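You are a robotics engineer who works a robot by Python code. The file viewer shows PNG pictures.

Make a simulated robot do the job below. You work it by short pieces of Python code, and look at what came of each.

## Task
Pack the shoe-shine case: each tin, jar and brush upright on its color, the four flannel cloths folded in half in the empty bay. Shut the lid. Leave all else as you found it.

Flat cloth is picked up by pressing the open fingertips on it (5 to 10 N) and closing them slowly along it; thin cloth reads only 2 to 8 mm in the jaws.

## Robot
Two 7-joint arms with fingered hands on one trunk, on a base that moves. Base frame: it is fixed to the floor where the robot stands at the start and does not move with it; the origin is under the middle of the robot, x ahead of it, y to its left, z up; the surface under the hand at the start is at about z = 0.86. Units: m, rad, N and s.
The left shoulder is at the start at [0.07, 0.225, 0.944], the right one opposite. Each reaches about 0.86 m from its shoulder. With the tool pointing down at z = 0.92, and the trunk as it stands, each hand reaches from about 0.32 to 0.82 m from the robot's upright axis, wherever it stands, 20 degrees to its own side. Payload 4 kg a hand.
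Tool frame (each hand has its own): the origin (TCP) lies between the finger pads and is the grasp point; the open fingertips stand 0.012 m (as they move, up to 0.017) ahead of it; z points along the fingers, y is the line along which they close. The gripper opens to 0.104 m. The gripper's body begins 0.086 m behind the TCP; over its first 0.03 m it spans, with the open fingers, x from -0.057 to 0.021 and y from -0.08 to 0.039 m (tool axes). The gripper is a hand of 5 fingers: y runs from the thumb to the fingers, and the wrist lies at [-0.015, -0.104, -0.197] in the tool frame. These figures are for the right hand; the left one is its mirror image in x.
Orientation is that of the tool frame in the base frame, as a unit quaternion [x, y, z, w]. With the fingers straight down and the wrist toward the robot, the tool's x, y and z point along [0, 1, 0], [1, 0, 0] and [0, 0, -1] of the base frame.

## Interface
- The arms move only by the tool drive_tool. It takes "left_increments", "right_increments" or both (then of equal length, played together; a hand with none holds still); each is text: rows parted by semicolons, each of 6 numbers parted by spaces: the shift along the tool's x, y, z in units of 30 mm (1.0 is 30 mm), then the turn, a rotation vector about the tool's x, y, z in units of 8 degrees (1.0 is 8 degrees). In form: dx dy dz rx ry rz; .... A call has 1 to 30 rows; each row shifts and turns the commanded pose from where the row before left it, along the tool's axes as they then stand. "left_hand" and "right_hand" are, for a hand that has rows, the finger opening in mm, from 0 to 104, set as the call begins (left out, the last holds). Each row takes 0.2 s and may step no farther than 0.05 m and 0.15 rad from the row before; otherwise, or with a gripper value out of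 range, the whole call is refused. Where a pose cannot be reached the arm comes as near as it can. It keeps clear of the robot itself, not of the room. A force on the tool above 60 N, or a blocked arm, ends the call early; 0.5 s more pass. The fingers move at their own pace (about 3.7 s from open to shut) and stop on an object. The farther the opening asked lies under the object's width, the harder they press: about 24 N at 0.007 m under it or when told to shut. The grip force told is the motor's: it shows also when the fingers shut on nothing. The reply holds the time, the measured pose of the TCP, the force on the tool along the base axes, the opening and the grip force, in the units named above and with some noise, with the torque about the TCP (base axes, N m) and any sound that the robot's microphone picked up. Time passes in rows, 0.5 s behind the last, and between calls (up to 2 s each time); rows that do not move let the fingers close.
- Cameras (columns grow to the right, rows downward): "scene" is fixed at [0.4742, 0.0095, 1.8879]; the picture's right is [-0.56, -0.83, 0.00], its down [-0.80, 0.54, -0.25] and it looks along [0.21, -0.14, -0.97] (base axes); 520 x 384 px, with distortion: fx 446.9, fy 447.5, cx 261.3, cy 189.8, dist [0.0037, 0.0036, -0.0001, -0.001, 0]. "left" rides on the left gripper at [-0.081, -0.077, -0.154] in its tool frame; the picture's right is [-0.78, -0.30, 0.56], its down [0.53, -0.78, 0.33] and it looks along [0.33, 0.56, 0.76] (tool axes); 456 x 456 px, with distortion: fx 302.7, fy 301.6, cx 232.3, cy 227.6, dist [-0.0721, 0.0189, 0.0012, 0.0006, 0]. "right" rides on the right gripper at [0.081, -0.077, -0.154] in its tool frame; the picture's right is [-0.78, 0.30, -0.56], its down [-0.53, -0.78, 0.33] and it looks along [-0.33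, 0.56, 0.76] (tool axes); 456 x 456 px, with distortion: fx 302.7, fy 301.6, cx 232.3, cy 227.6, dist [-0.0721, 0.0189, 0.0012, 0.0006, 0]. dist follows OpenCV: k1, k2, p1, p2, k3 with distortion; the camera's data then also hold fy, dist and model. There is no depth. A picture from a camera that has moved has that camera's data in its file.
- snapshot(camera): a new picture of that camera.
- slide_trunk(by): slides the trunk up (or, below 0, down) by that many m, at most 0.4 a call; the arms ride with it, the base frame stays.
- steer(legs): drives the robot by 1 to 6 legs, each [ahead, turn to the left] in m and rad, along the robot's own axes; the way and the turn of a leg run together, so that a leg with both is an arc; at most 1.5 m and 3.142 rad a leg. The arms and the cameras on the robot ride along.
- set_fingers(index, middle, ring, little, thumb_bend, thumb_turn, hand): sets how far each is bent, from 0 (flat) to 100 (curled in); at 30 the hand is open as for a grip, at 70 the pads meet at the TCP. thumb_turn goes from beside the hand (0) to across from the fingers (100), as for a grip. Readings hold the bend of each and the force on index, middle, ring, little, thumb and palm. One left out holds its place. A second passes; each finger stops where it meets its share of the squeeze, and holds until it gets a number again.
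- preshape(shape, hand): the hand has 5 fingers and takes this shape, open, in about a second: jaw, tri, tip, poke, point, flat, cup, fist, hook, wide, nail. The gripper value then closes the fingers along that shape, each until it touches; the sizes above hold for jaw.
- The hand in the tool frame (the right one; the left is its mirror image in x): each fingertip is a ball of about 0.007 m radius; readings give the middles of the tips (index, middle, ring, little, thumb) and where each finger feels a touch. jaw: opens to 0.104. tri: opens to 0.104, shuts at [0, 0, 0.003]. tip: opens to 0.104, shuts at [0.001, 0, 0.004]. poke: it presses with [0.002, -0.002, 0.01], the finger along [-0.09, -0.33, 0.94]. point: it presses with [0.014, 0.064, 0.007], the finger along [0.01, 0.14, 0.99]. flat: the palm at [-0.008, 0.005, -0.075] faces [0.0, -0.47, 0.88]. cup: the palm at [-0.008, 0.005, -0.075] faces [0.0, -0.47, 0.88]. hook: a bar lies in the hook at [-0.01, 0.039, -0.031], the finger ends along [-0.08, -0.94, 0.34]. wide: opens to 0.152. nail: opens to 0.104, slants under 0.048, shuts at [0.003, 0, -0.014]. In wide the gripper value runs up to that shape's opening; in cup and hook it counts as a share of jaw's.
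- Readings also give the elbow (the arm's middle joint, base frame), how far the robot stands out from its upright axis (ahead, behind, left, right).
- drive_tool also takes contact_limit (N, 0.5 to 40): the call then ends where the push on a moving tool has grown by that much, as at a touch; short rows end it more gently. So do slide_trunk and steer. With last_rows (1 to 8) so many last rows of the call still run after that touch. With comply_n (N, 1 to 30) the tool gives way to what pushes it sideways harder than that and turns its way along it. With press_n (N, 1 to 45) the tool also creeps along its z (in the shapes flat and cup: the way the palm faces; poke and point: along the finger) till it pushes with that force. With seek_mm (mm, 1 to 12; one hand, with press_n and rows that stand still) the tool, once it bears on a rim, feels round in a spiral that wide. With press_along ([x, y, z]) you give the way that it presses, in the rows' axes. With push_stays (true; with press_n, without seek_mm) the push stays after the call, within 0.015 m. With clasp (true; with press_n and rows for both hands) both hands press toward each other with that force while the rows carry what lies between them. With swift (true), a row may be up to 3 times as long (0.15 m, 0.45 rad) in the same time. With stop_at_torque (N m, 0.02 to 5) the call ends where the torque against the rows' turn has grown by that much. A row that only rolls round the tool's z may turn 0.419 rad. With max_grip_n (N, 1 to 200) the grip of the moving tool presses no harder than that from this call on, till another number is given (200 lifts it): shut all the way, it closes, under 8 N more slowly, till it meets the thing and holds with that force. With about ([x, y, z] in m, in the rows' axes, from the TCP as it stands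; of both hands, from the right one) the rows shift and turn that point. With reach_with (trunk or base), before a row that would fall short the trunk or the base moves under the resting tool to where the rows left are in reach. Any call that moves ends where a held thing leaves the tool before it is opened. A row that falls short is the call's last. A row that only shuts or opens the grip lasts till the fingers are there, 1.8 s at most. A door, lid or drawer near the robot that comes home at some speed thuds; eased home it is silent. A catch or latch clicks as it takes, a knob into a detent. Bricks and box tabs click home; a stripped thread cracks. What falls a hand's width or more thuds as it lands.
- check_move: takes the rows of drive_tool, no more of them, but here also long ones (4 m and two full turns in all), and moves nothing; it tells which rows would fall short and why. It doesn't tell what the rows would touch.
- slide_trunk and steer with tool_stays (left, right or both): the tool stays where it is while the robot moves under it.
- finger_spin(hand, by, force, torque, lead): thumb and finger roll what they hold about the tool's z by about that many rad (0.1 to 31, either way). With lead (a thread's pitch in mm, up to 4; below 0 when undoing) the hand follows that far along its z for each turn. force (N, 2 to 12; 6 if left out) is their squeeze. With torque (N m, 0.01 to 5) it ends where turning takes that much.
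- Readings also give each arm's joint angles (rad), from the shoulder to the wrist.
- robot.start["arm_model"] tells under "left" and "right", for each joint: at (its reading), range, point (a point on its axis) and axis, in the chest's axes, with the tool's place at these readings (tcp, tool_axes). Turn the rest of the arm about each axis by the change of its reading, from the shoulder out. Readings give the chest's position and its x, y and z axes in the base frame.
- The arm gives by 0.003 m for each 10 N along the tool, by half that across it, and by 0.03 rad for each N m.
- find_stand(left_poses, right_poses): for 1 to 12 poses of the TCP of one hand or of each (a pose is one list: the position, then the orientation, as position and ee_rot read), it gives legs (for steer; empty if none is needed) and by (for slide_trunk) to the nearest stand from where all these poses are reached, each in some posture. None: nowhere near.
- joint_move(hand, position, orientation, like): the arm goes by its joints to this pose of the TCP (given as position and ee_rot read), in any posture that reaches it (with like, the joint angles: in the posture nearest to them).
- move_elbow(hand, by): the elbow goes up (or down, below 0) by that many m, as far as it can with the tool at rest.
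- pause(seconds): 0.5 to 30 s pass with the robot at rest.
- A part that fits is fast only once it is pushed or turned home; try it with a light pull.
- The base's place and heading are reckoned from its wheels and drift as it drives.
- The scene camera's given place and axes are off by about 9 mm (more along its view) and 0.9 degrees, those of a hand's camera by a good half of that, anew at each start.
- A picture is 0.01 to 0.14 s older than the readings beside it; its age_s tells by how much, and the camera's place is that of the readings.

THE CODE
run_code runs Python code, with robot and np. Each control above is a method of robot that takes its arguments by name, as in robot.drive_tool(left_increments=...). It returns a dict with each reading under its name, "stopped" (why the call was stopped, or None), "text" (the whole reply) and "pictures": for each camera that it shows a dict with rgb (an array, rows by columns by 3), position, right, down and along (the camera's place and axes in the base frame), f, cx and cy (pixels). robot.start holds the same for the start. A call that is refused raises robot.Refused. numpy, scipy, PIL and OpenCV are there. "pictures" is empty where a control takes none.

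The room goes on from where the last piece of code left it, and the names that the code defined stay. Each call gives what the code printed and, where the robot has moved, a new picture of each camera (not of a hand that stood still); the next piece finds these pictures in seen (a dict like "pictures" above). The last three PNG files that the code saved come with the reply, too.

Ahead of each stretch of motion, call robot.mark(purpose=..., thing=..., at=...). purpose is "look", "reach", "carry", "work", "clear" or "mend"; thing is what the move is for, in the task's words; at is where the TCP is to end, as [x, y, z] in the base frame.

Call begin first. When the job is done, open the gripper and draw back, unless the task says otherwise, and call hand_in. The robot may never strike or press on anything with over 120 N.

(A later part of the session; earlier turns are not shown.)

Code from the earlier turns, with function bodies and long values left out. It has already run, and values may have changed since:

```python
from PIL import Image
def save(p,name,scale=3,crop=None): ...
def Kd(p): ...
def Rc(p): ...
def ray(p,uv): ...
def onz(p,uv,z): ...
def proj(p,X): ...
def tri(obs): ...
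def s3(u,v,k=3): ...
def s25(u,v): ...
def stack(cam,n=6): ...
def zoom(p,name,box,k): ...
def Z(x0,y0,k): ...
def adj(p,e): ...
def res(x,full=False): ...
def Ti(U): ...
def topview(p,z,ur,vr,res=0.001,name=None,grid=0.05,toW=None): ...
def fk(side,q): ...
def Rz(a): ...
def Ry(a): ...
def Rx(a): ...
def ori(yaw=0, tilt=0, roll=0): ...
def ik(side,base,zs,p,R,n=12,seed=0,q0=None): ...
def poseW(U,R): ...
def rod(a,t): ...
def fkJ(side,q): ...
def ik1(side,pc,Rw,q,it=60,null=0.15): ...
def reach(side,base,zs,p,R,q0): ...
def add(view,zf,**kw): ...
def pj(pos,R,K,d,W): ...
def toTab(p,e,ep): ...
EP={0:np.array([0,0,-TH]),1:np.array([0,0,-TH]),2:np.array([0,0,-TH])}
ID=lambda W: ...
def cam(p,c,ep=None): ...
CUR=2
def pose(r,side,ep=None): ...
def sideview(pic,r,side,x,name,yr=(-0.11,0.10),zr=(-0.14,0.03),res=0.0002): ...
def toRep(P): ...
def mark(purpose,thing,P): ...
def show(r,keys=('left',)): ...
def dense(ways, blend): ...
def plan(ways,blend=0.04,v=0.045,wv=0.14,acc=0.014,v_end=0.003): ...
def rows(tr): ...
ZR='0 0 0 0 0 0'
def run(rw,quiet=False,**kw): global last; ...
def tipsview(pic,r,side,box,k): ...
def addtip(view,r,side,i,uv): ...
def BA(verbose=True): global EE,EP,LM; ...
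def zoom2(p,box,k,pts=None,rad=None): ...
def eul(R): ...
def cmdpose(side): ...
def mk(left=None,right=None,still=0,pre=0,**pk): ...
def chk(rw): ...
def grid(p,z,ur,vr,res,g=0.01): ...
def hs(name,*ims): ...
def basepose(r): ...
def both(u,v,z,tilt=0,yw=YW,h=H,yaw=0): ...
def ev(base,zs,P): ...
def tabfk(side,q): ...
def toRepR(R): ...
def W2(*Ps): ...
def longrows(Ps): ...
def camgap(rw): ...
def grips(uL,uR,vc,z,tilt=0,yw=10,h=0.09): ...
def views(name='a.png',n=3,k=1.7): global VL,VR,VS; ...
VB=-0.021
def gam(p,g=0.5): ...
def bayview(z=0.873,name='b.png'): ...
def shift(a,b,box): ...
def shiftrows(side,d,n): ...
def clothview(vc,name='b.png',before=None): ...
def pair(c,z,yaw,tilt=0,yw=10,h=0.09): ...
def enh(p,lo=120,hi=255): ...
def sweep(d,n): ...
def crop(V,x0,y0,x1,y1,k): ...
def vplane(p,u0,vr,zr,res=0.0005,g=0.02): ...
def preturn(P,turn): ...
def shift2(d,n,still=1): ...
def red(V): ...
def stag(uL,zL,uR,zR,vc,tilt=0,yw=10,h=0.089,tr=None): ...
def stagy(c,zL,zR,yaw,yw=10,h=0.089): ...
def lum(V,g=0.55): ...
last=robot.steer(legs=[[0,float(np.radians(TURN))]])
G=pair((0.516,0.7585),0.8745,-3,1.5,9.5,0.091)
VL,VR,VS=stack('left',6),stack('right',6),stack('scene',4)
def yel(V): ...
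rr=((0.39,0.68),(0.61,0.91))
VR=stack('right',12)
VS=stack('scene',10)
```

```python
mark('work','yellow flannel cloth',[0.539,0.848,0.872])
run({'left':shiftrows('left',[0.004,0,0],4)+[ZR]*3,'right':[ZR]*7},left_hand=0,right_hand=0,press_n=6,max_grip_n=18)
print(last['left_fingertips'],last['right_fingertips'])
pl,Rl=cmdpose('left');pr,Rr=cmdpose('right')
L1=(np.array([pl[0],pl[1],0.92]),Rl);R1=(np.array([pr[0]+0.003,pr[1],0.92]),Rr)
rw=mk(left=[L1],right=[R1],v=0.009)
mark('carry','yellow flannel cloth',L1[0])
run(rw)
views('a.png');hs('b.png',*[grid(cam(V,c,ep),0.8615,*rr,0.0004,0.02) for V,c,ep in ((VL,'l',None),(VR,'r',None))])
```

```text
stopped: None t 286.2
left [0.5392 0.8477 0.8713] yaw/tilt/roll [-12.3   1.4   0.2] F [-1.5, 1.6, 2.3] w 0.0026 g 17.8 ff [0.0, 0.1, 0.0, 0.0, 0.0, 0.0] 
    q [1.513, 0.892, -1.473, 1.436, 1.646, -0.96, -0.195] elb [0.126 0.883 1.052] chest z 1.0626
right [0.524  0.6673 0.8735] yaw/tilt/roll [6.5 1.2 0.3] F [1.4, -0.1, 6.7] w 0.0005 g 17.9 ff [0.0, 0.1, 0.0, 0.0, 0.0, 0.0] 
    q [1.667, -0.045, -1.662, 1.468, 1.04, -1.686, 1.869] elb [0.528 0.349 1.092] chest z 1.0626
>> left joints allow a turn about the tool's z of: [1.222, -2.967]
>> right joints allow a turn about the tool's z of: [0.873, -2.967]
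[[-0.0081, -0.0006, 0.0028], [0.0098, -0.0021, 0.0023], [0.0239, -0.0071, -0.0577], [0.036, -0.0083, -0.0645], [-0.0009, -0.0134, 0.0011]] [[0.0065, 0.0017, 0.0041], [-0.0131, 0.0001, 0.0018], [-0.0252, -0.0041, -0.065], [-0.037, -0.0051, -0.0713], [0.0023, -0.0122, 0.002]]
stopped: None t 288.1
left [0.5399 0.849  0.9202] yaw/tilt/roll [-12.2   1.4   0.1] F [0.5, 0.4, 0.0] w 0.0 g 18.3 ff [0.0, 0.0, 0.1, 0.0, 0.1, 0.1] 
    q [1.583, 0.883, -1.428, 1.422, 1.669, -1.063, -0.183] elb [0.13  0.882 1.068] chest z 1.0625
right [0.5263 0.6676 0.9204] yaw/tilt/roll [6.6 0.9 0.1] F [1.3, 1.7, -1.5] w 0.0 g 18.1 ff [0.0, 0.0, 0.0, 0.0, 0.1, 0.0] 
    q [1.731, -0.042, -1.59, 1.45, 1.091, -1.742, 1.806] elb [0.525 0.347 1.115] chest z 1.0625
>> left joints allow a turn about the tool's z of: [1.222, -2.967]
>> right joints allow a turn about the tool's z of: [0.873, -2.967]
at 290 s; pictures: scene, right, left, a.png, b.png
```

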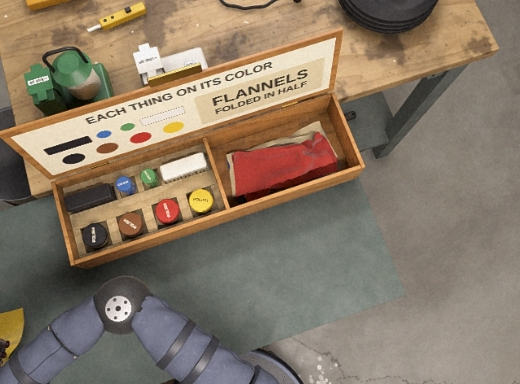

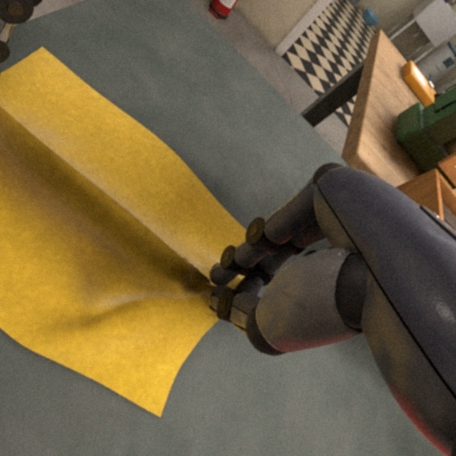

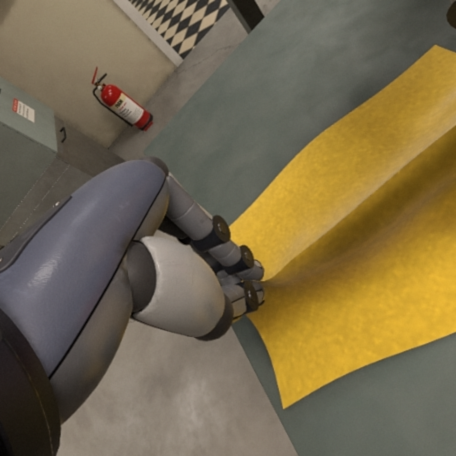

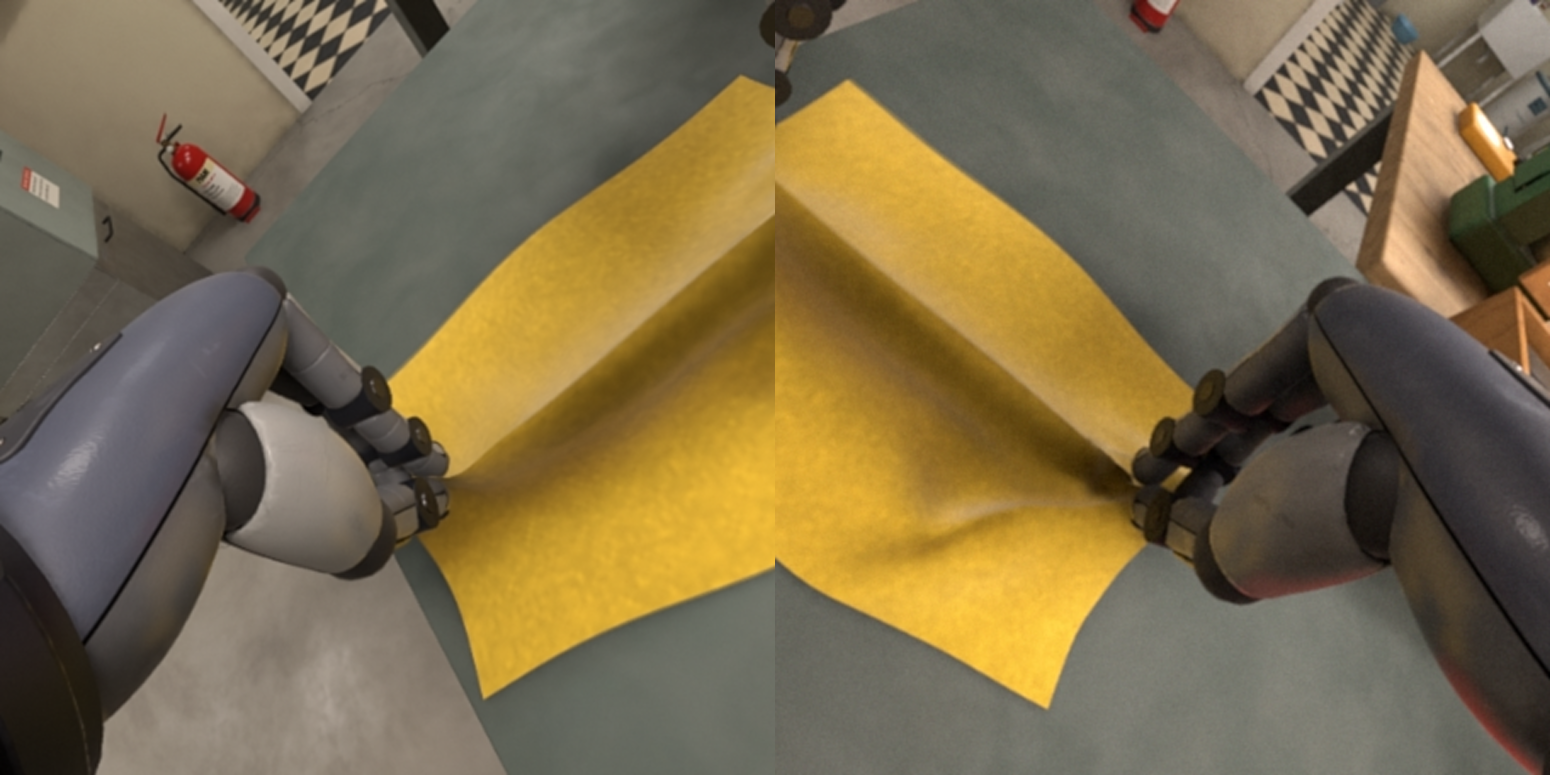

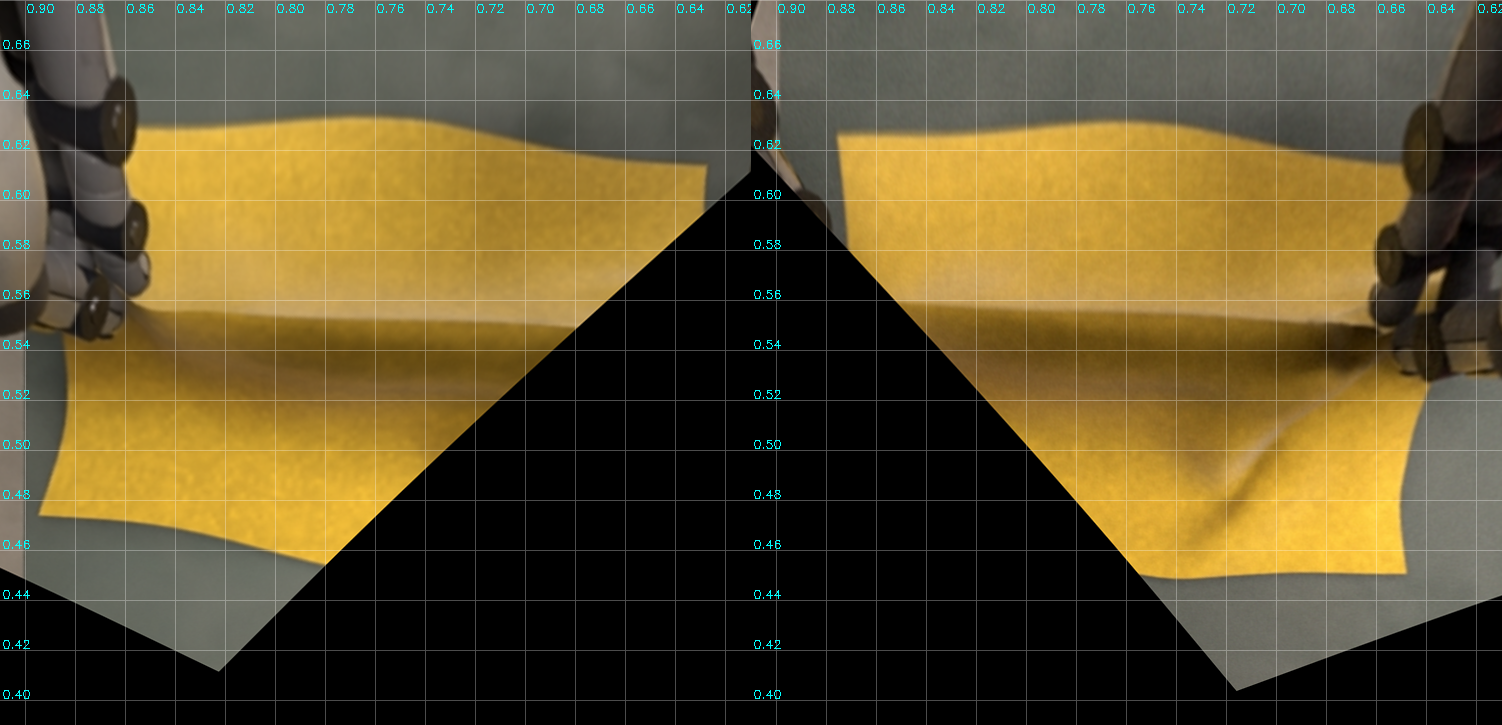

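```python
U1=pair((0.532,0.757),1.0,-3,0.5,10,0.091);U2=pair((0.485,0.715),1.115,8,0,10.5,0.091)
rw=mk(**W2(U1,U2),v=0.024,wv=0.08,acc=0.006,blend=0.05)
chk(rw);print(camgap(rw))
b=basepose(last);print(b)
```

```text
13 rows; ['every row is in reach']
0.051
[ 0.0912  0.3322 27.5506]
at 295 s; pictures: scene
```

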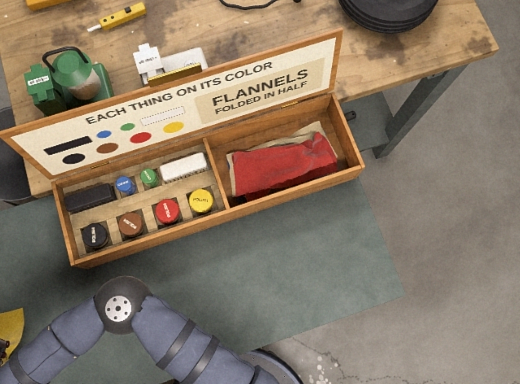

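```python
views('a.png');hs('b.png',*[grid(cam(V,c,ep),0.8615,*rr,0.0004,0.02) for V,c,ep in ((VL,'l',None),(VR,'r',None))])
```

```text
at 299 s; pictures: a.png, b.png
```

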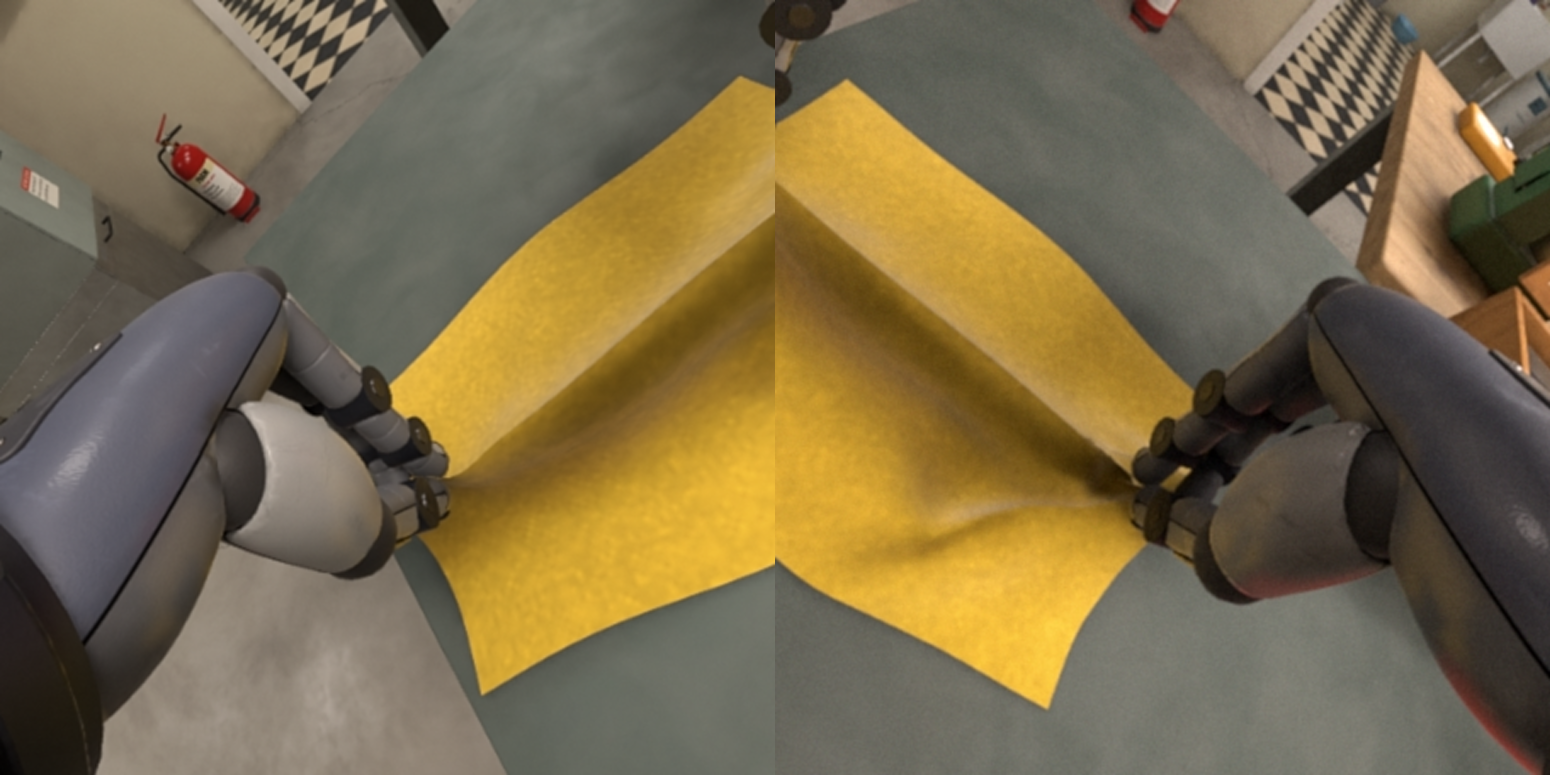

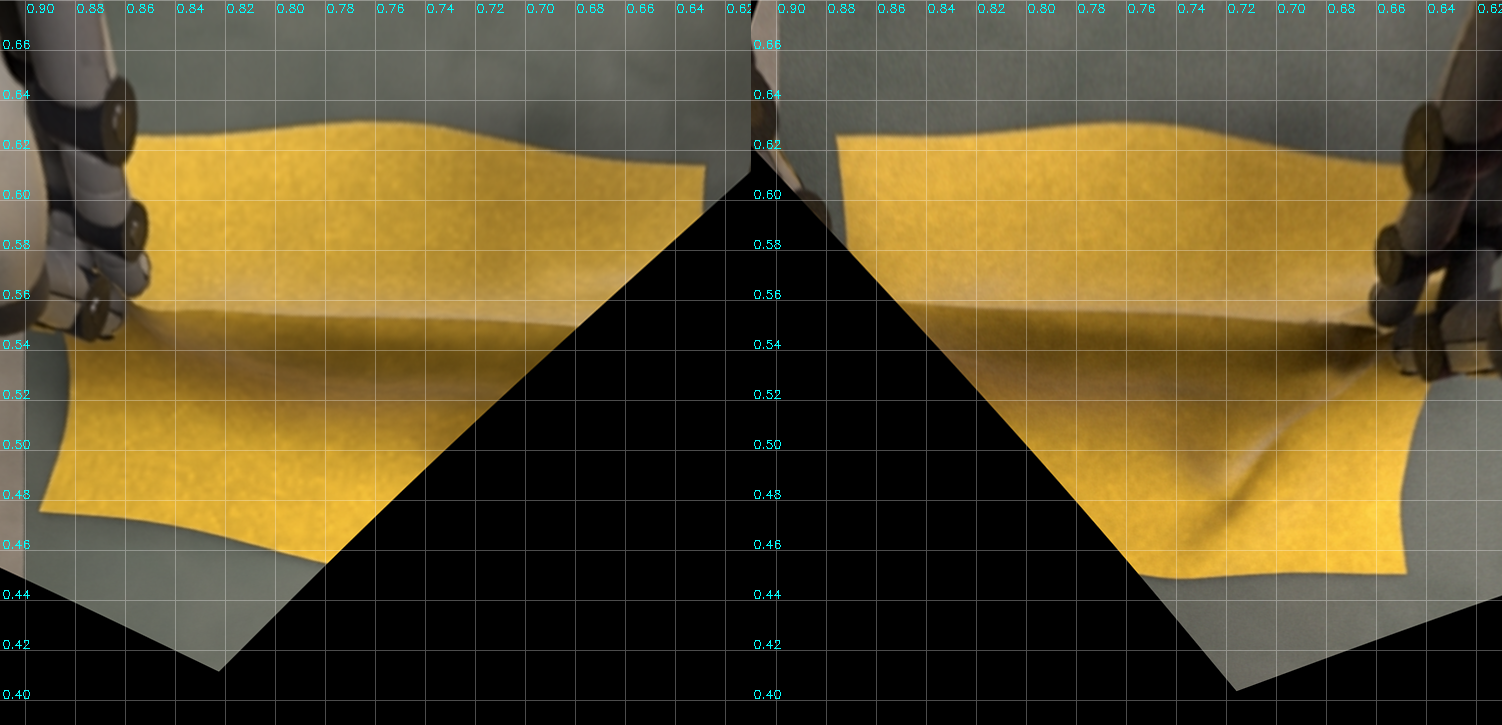

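```python
mark('carry','yellow flannel cloth',U2['left'][0])
run(rw)
if last['stopped'] is None:
    mark('carry','yellow flannel cloth',[0.695,0.40,1.115])
    last=robot.steer(legs=[[0,float(np.radians(-45.0))]])
    show(last,('left','right'));print(basepose(last))
views('a.png')
r2=((0.62,0.87),(0.10,0.52))
hs('c.png',*[grid(cam(V,c,ep),0.949,*r2,0.0008,0.02) for V,c,ep in ((VL,'l',None),(VR,'r',None),(VS,'s',0))])
zoom(VS,'b.png',(60,190,260,330),6)
```

```text
stopped: None t 302.3
left [0.4724 0.8044 1.1153] yaw/tilt/roll [-2.4 -0.1  0.1] F [0.3, 1.4, -1.5] w 0.0 g 18.3 ff [0.0, 0.0, 0.1, 0.0, 0.0, 0.1] 
    q [1.986, 0.899, -1.375, 1.548, 1.716, -1.456, 0.194] elb [0.106 0.874 1.155] chest z 1.0622
right [0.4976 0.6242 1.1148] yaw/tilt/roll [18.4  0.1  0.1] F [1.2, 1.4, -1.5] w 0.0 g 17.6 ff [0.0, 0.0, 0.0, 0.0, 0.0, 0.1] 
    q [2.161, 0.075, -1.487, 1.459, 1.492, -1.744, 1.511] elb [0.499 0.289 1.247] chest z 1.0622
>> left joints allow a turn about the tool's z of: [1.396, -2.443]
>> right joints allow a turn about the tool's z of: [0.873, -2.618]
stopped: None t 305.3
left [0.6947 0.3937 1.1147] yaw/tilt/roll [-47.3  -0.    0. ] F [0.7, -0.7, 0.0] w 0.0 g 17.8 ff [0.1, 0.0, 0.0, 0.1, 0.0, 0.1] 
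    q [1.983, 0.899, -1.372, 1.546, 1.716, -1.456, 0.192] elb [0.485 0.702 1.154] chest z 1.0622
right [0.5851 0.2479 1.1145] yaw/tilt/roll [-26.7   0.1  -0. ] F [1.9, 0.6, -0.2] w 0.0 g 17.9 ff [0.0, 0.0, 0.1, 0.0, 0.1, 0.1] 
    q [2.159, 0.077, -1.485, 1.459, 1.491, -1.744, 1.51] elb [0.348 0.01  1.247] chest z 1.0622
[  0.0865   0.3327 -17.1401]
at 307 s; pictures: scene, right, left, a.png, c.png, b.png
```

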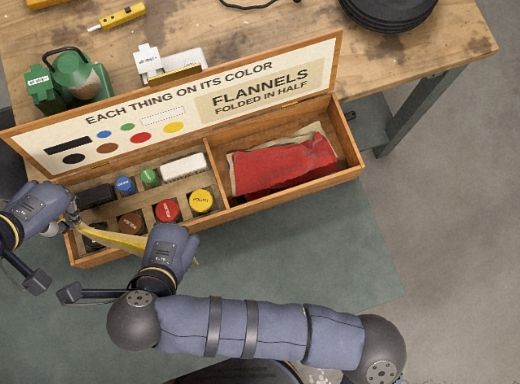

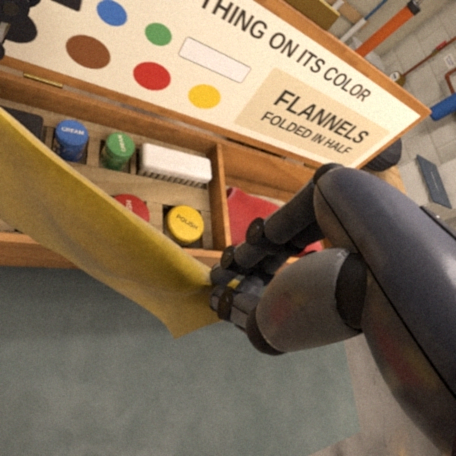

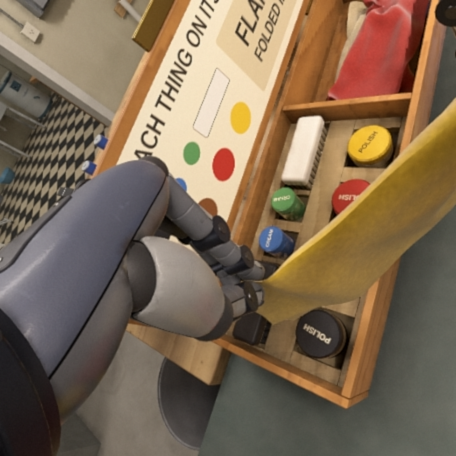

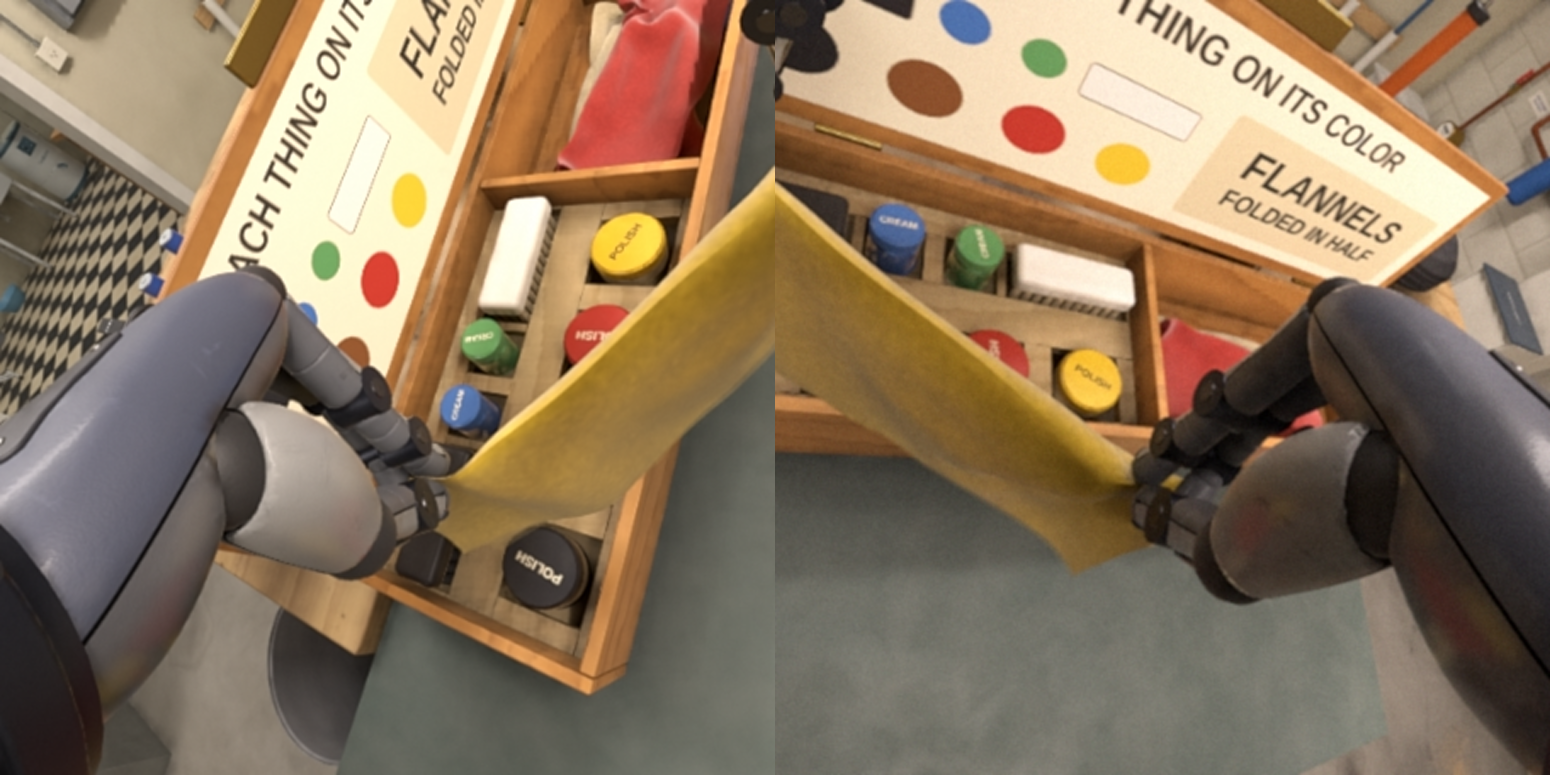

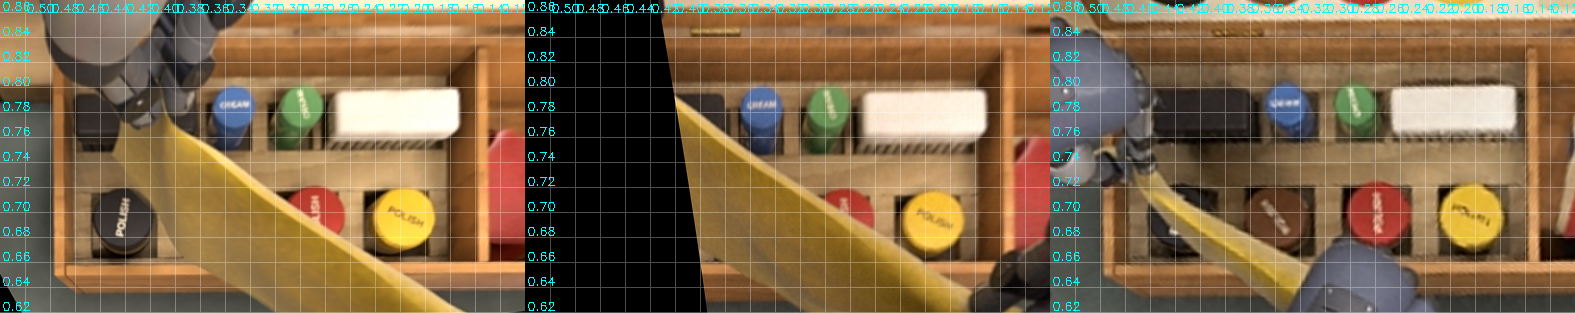

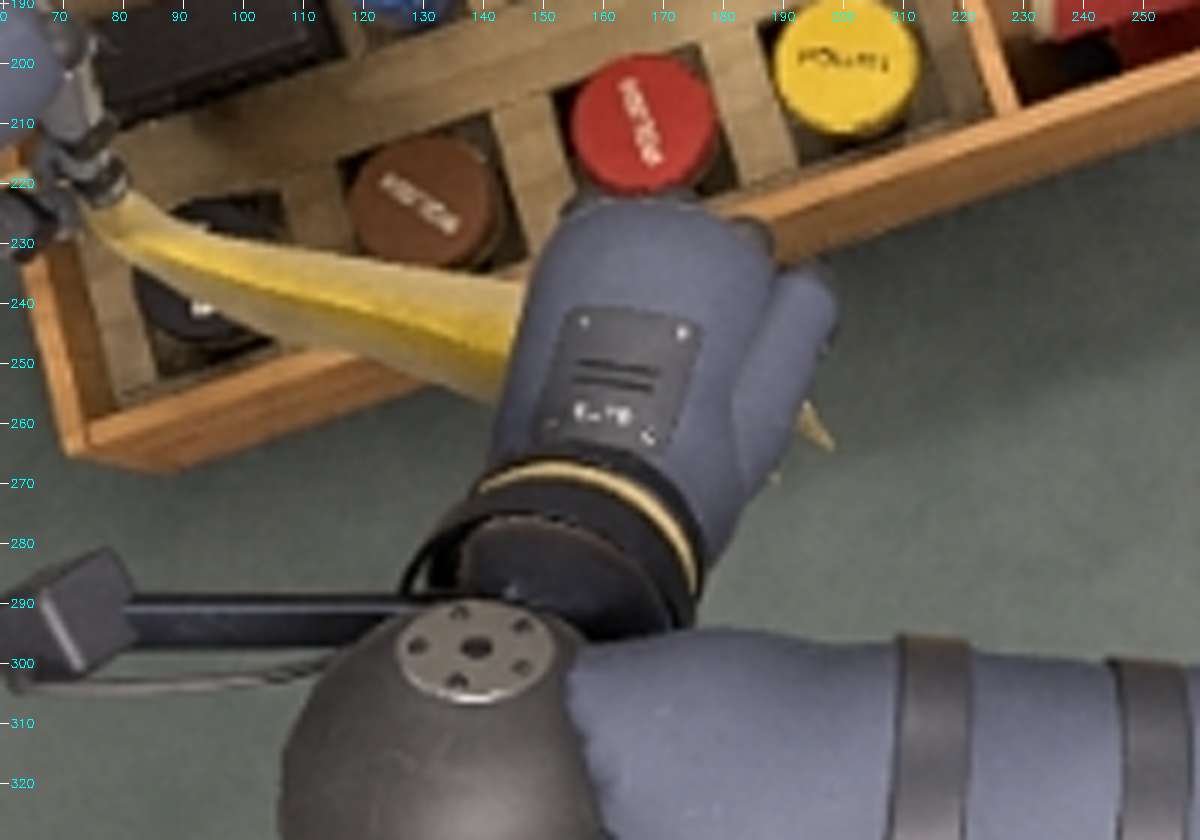

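```python
CL,CR,CS=cam(VL,'l'),cam(VR,'r'),cam(VS,'s',0)
ims=[]
for z in (0.89,0.905,0.92):
    ims.append(np.hstack([grid(cam(gam(V,.6),c,ep),z,(0.65,0.84),(-0.17,0.14),0.0005,0.02) for V,c,ep in ((VL,'l',None),(VS,'s',0))]))
Image.fromarray(np.vstack(ims)).save('a.png')
Image.fromarray(crop(gam(VL,.7),300,0,456,120,7)).save('b.png')
```

```text
at 307 s; pictures: a.png, b.png
```

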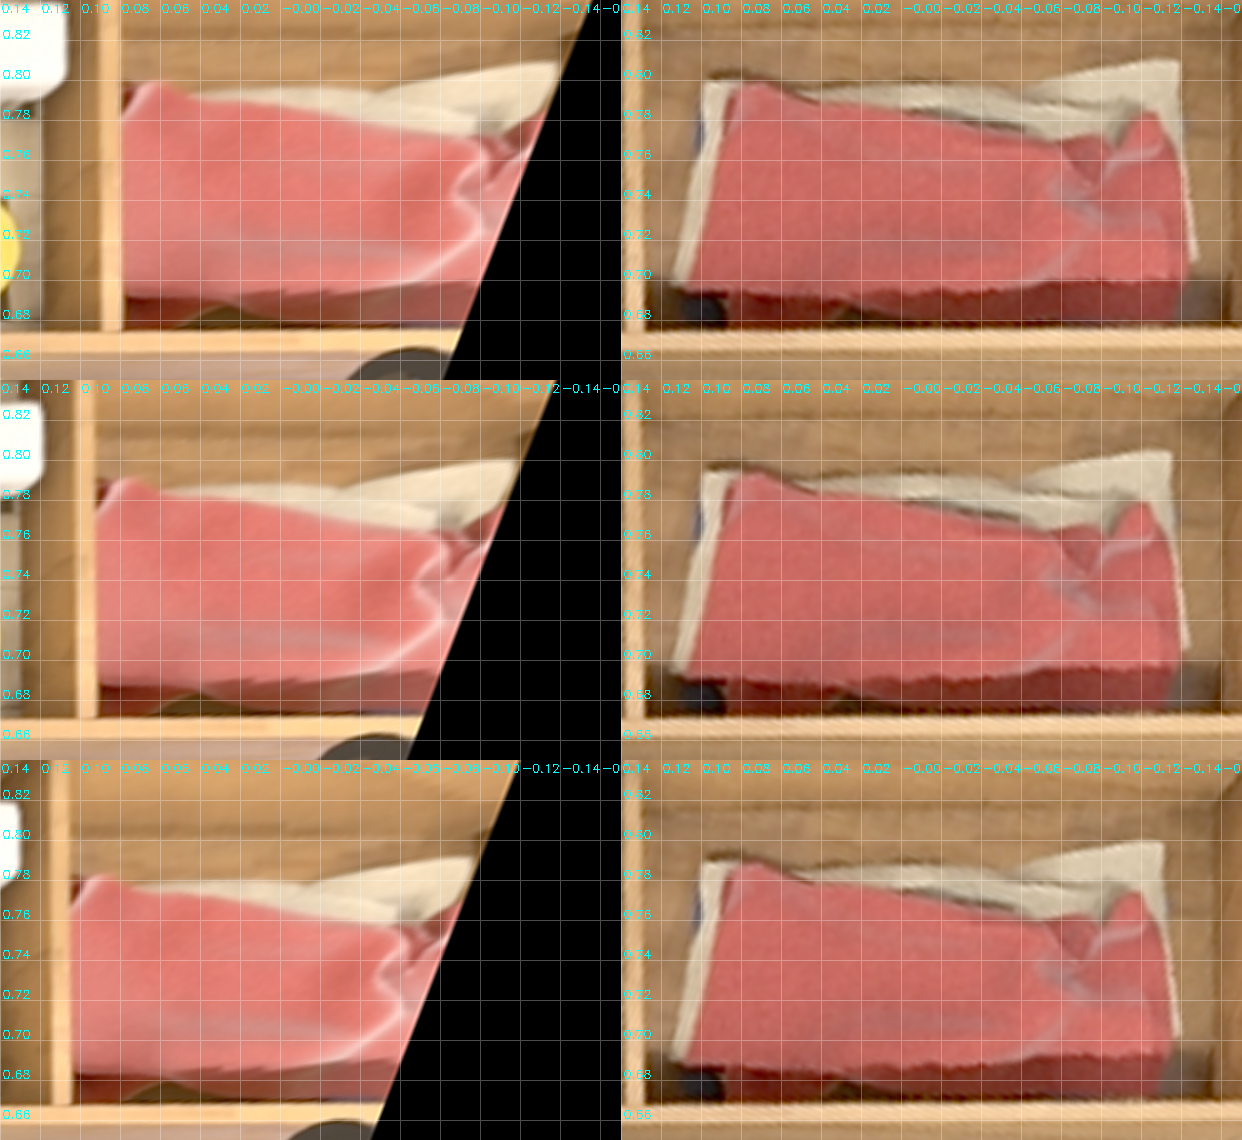

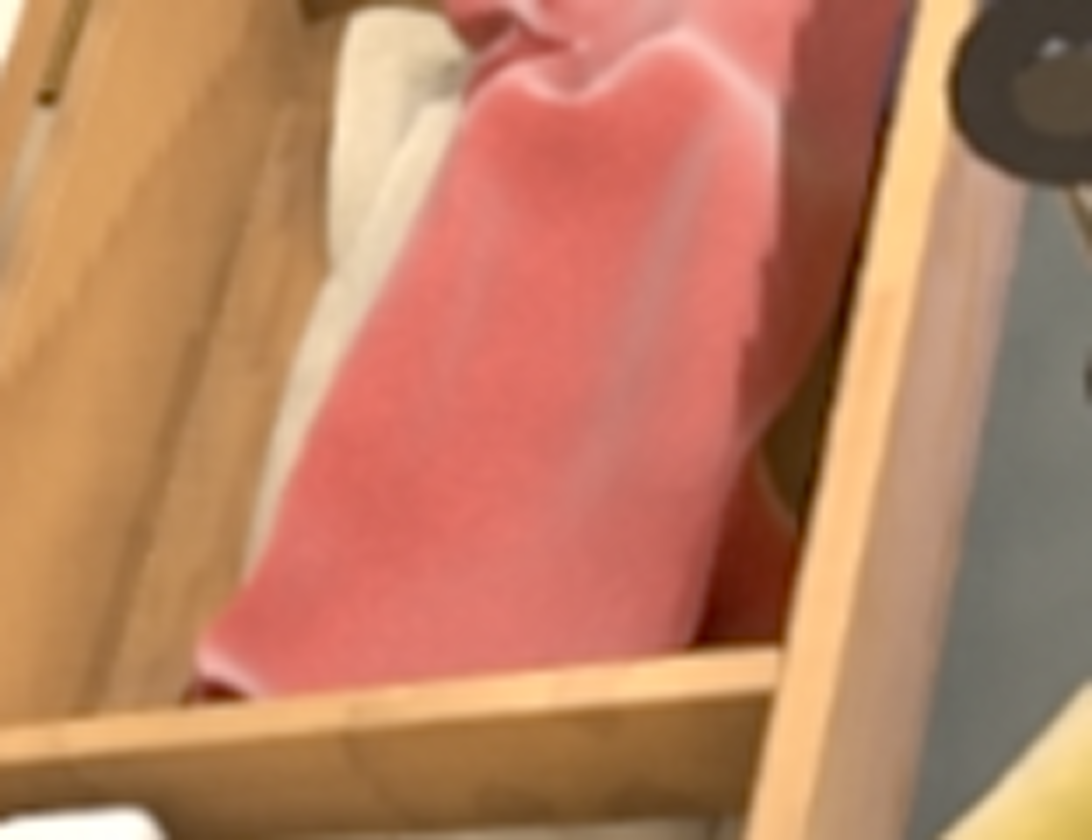

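```python
VC=VB-0.001;H=0.091
Y1=pair((0.645,0.15),1.118,-16,0,10.5,H);Y2=pair((0.69,VC+0.008),1.112,-1,1,10,H);Y3=pair((0.70,VC),1.075,0,1,10,H);Y4=pair((0.684,VC),1.047,0,0,10,H)
rw=mk(**W2(Y1,Y2,Y3,Y4),v=0.026,wv=0.08,blend=0.025,acc=0.006)
chk(rw);print(camgap(rw))
lay=[pair((0.68,VC),1.033,0,0,10,H),pair((0.688,VC),1.02,0,1,10,H),pair((0.748,VC),0.965,0,10,10,H),pair((0.786,VC),0.923,0,18,10,H)]
chk(longrows([Y1,Y2,Y3,Y4]+lay))
```

```text
21 rows; ['every row is in reach']
0.051
8 rows; ['every row is in reach']
at 307 s; pictures: scene
```

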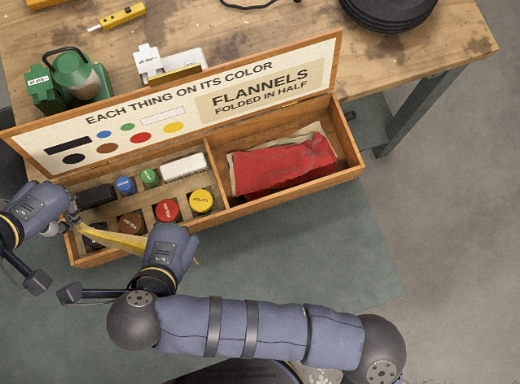

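```python
mark('carry','yellow flannel cloth',Y4['left'][0])
run(rw)
views('a.png')
Image.fromarray(crop(VS,170,100,390,300,4)).save('b.png')
```

```text
stopped: None t 311.1
left [0.6842 0.0697 1.0468] yaw/tilt/roll [-10.2   0.4  -0.1] F [0.7, -0.2, 2.7] w 0.0 g 17.7 ff [0.0, 0.0, 0.0, 0.0, 0.1, 0.0] 
    q [1.963, -0.066, -1.621, 0.965, 1.344, -1.463, 1.157] elb [0.498 0.396 1.187] chest z 1.0626
right [ 0.6835 -0.1126  1.0467] yaw/tilt/roll [9.9 0.3 0. ] F [0.9, 1.2, -1.0] w 0.0 g 18.5 ff [0.0, 0.0, 0.0, 0.0, 0.1, 0.1] 
    q [1.798, 0.632, -1.372, 1.016, 1.599, -1.3, -0.07] elb [ 0.294 -0.155  1.129] chest z 1.0626
>> left joints allow a turn about the tool's z of: [1.571, -0.524]
>> right joints allow a turn about the tool's z of: [1.92, -0.524]
at 313 s; pictures: scene, right, left, a.png, b.png
```

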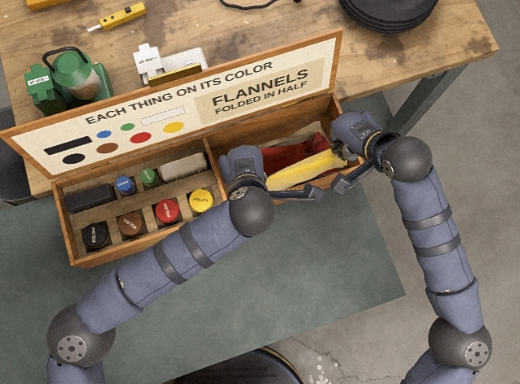

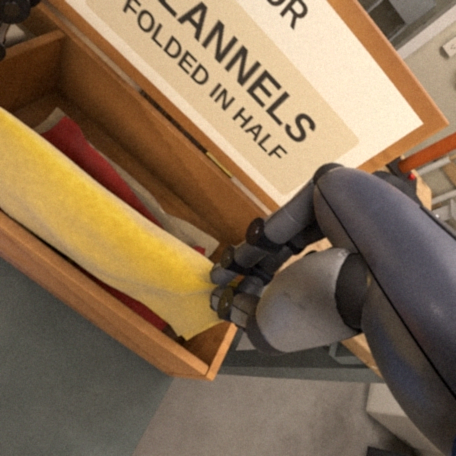

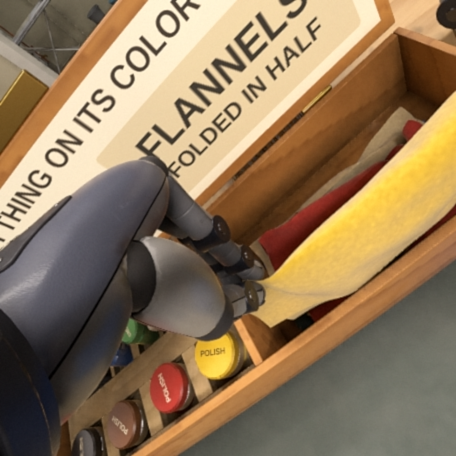

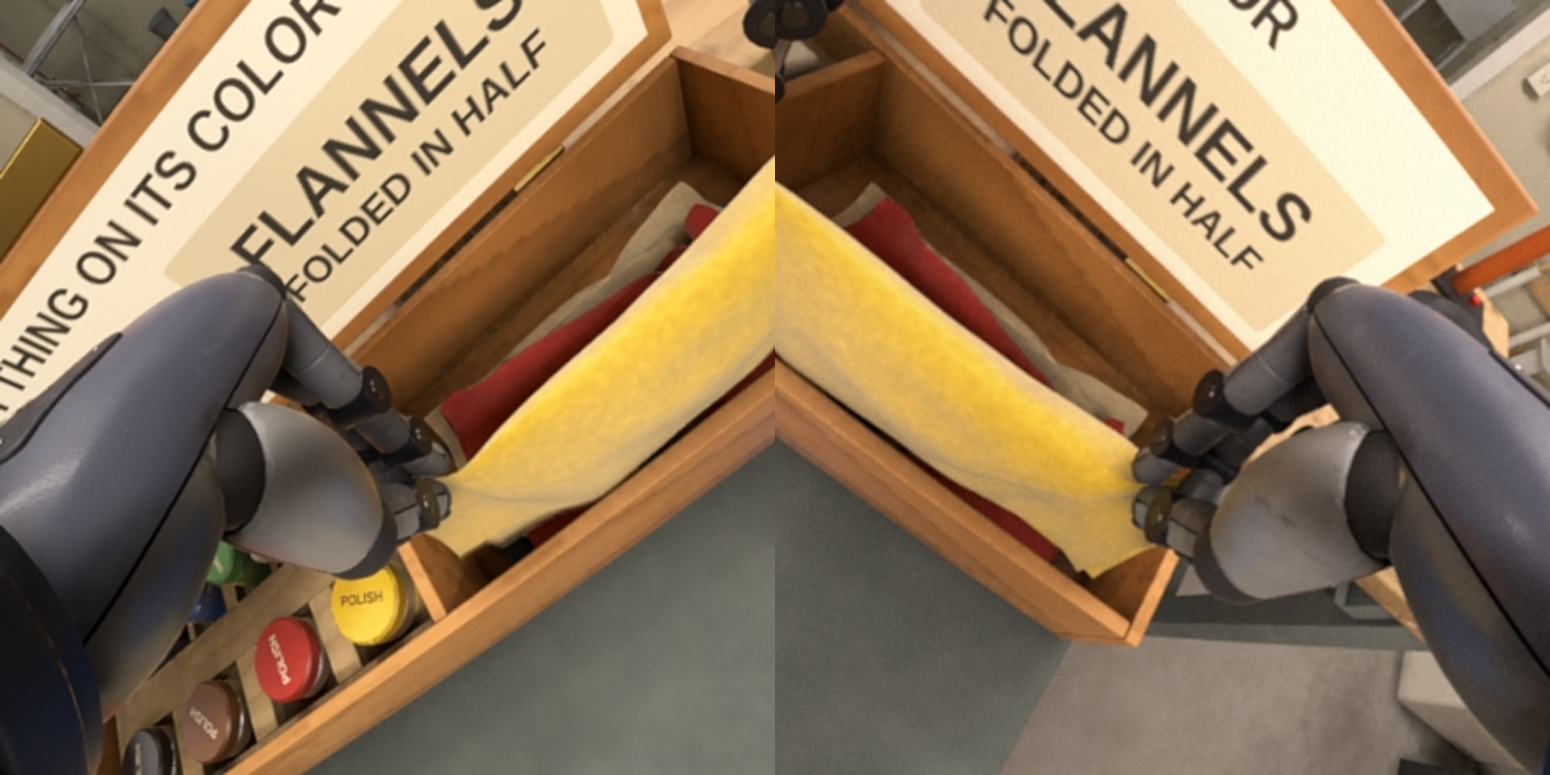

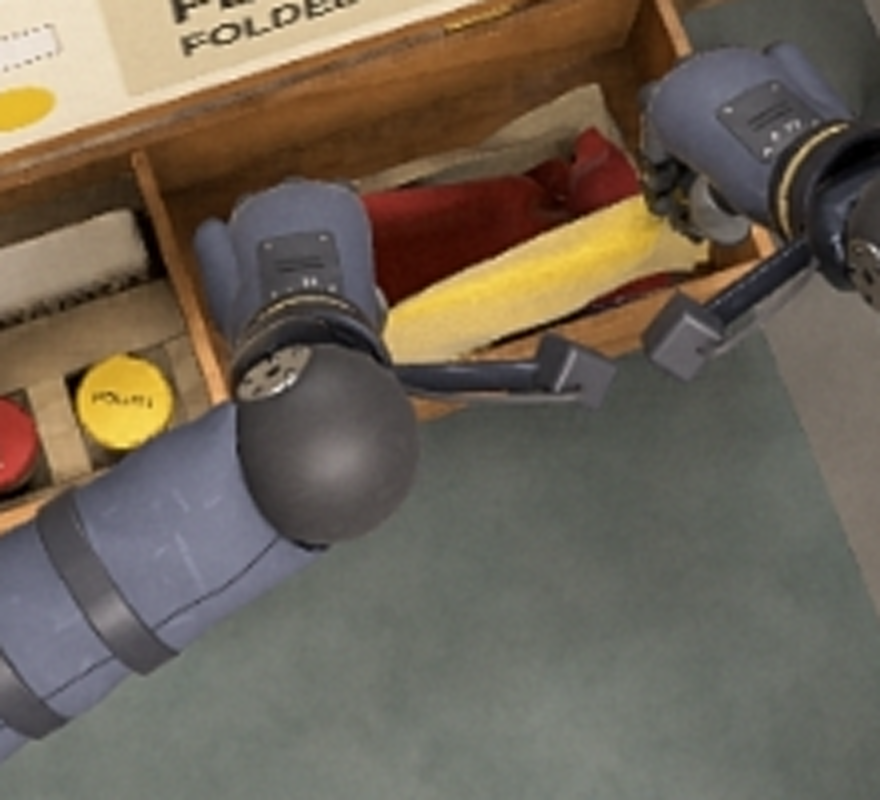

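```python
lay=[pair((0.687,VC),1.032,0,0,10,H),pair((0.697,VC),1.017,0,1,10,H),pair((0.753,VC),0.965,0,10,10,H),pair((0.787,VC),0.922,0,18,10,H)]
rw=mk(**W2(*lay),v=0.012,wv=0.06,blend=0.015)
chk(rw)
mark('work','yellow flannel cloth',lay[-1]['left'][0])
run(rw)
views('a.png');bayview(0.905,'b.png')
```

```text
15 rows; ['every row is in reach']
stopped: None t 316.7
left [0.7871 0.0687 0.9219] yaw/tilt/roll [-10.1  17.9  -0.3] F [0.5, -0.9, 0.8] w 0.0 g 17.7 ff [0.0, 0.0, 0.1, 0.1, 0.0, 0.0] 
    q [1.682, -0.021, -1.73, 0.981, 0.824, -1.15, 1.356] elb [0.525 0.404 1.096] chest z 1.062
right [ 0.7869 -0.1125  0.9216] yaw/tilt/roll [10.2 18.  -0.2] F [2.1, -0.3, -0.3] w 0.0 g 18.4 ff [0.0, 0.1, 0.0, 0.1, 0.1, 0.0] 
    q [1.491, 0.538, -1.311, 0.857, 1.585, -0.749, -0.26] elb [ 0.323 -0.136  1.044] chest z 1.062
>> left joints allow a turn about the tool's z of: [1.396, -0.524]
>> right joints allow a turn about the tool's z of: [1.745, -0.349]
at 317 s; pictures: scene, right, left, a.png, b.png
```

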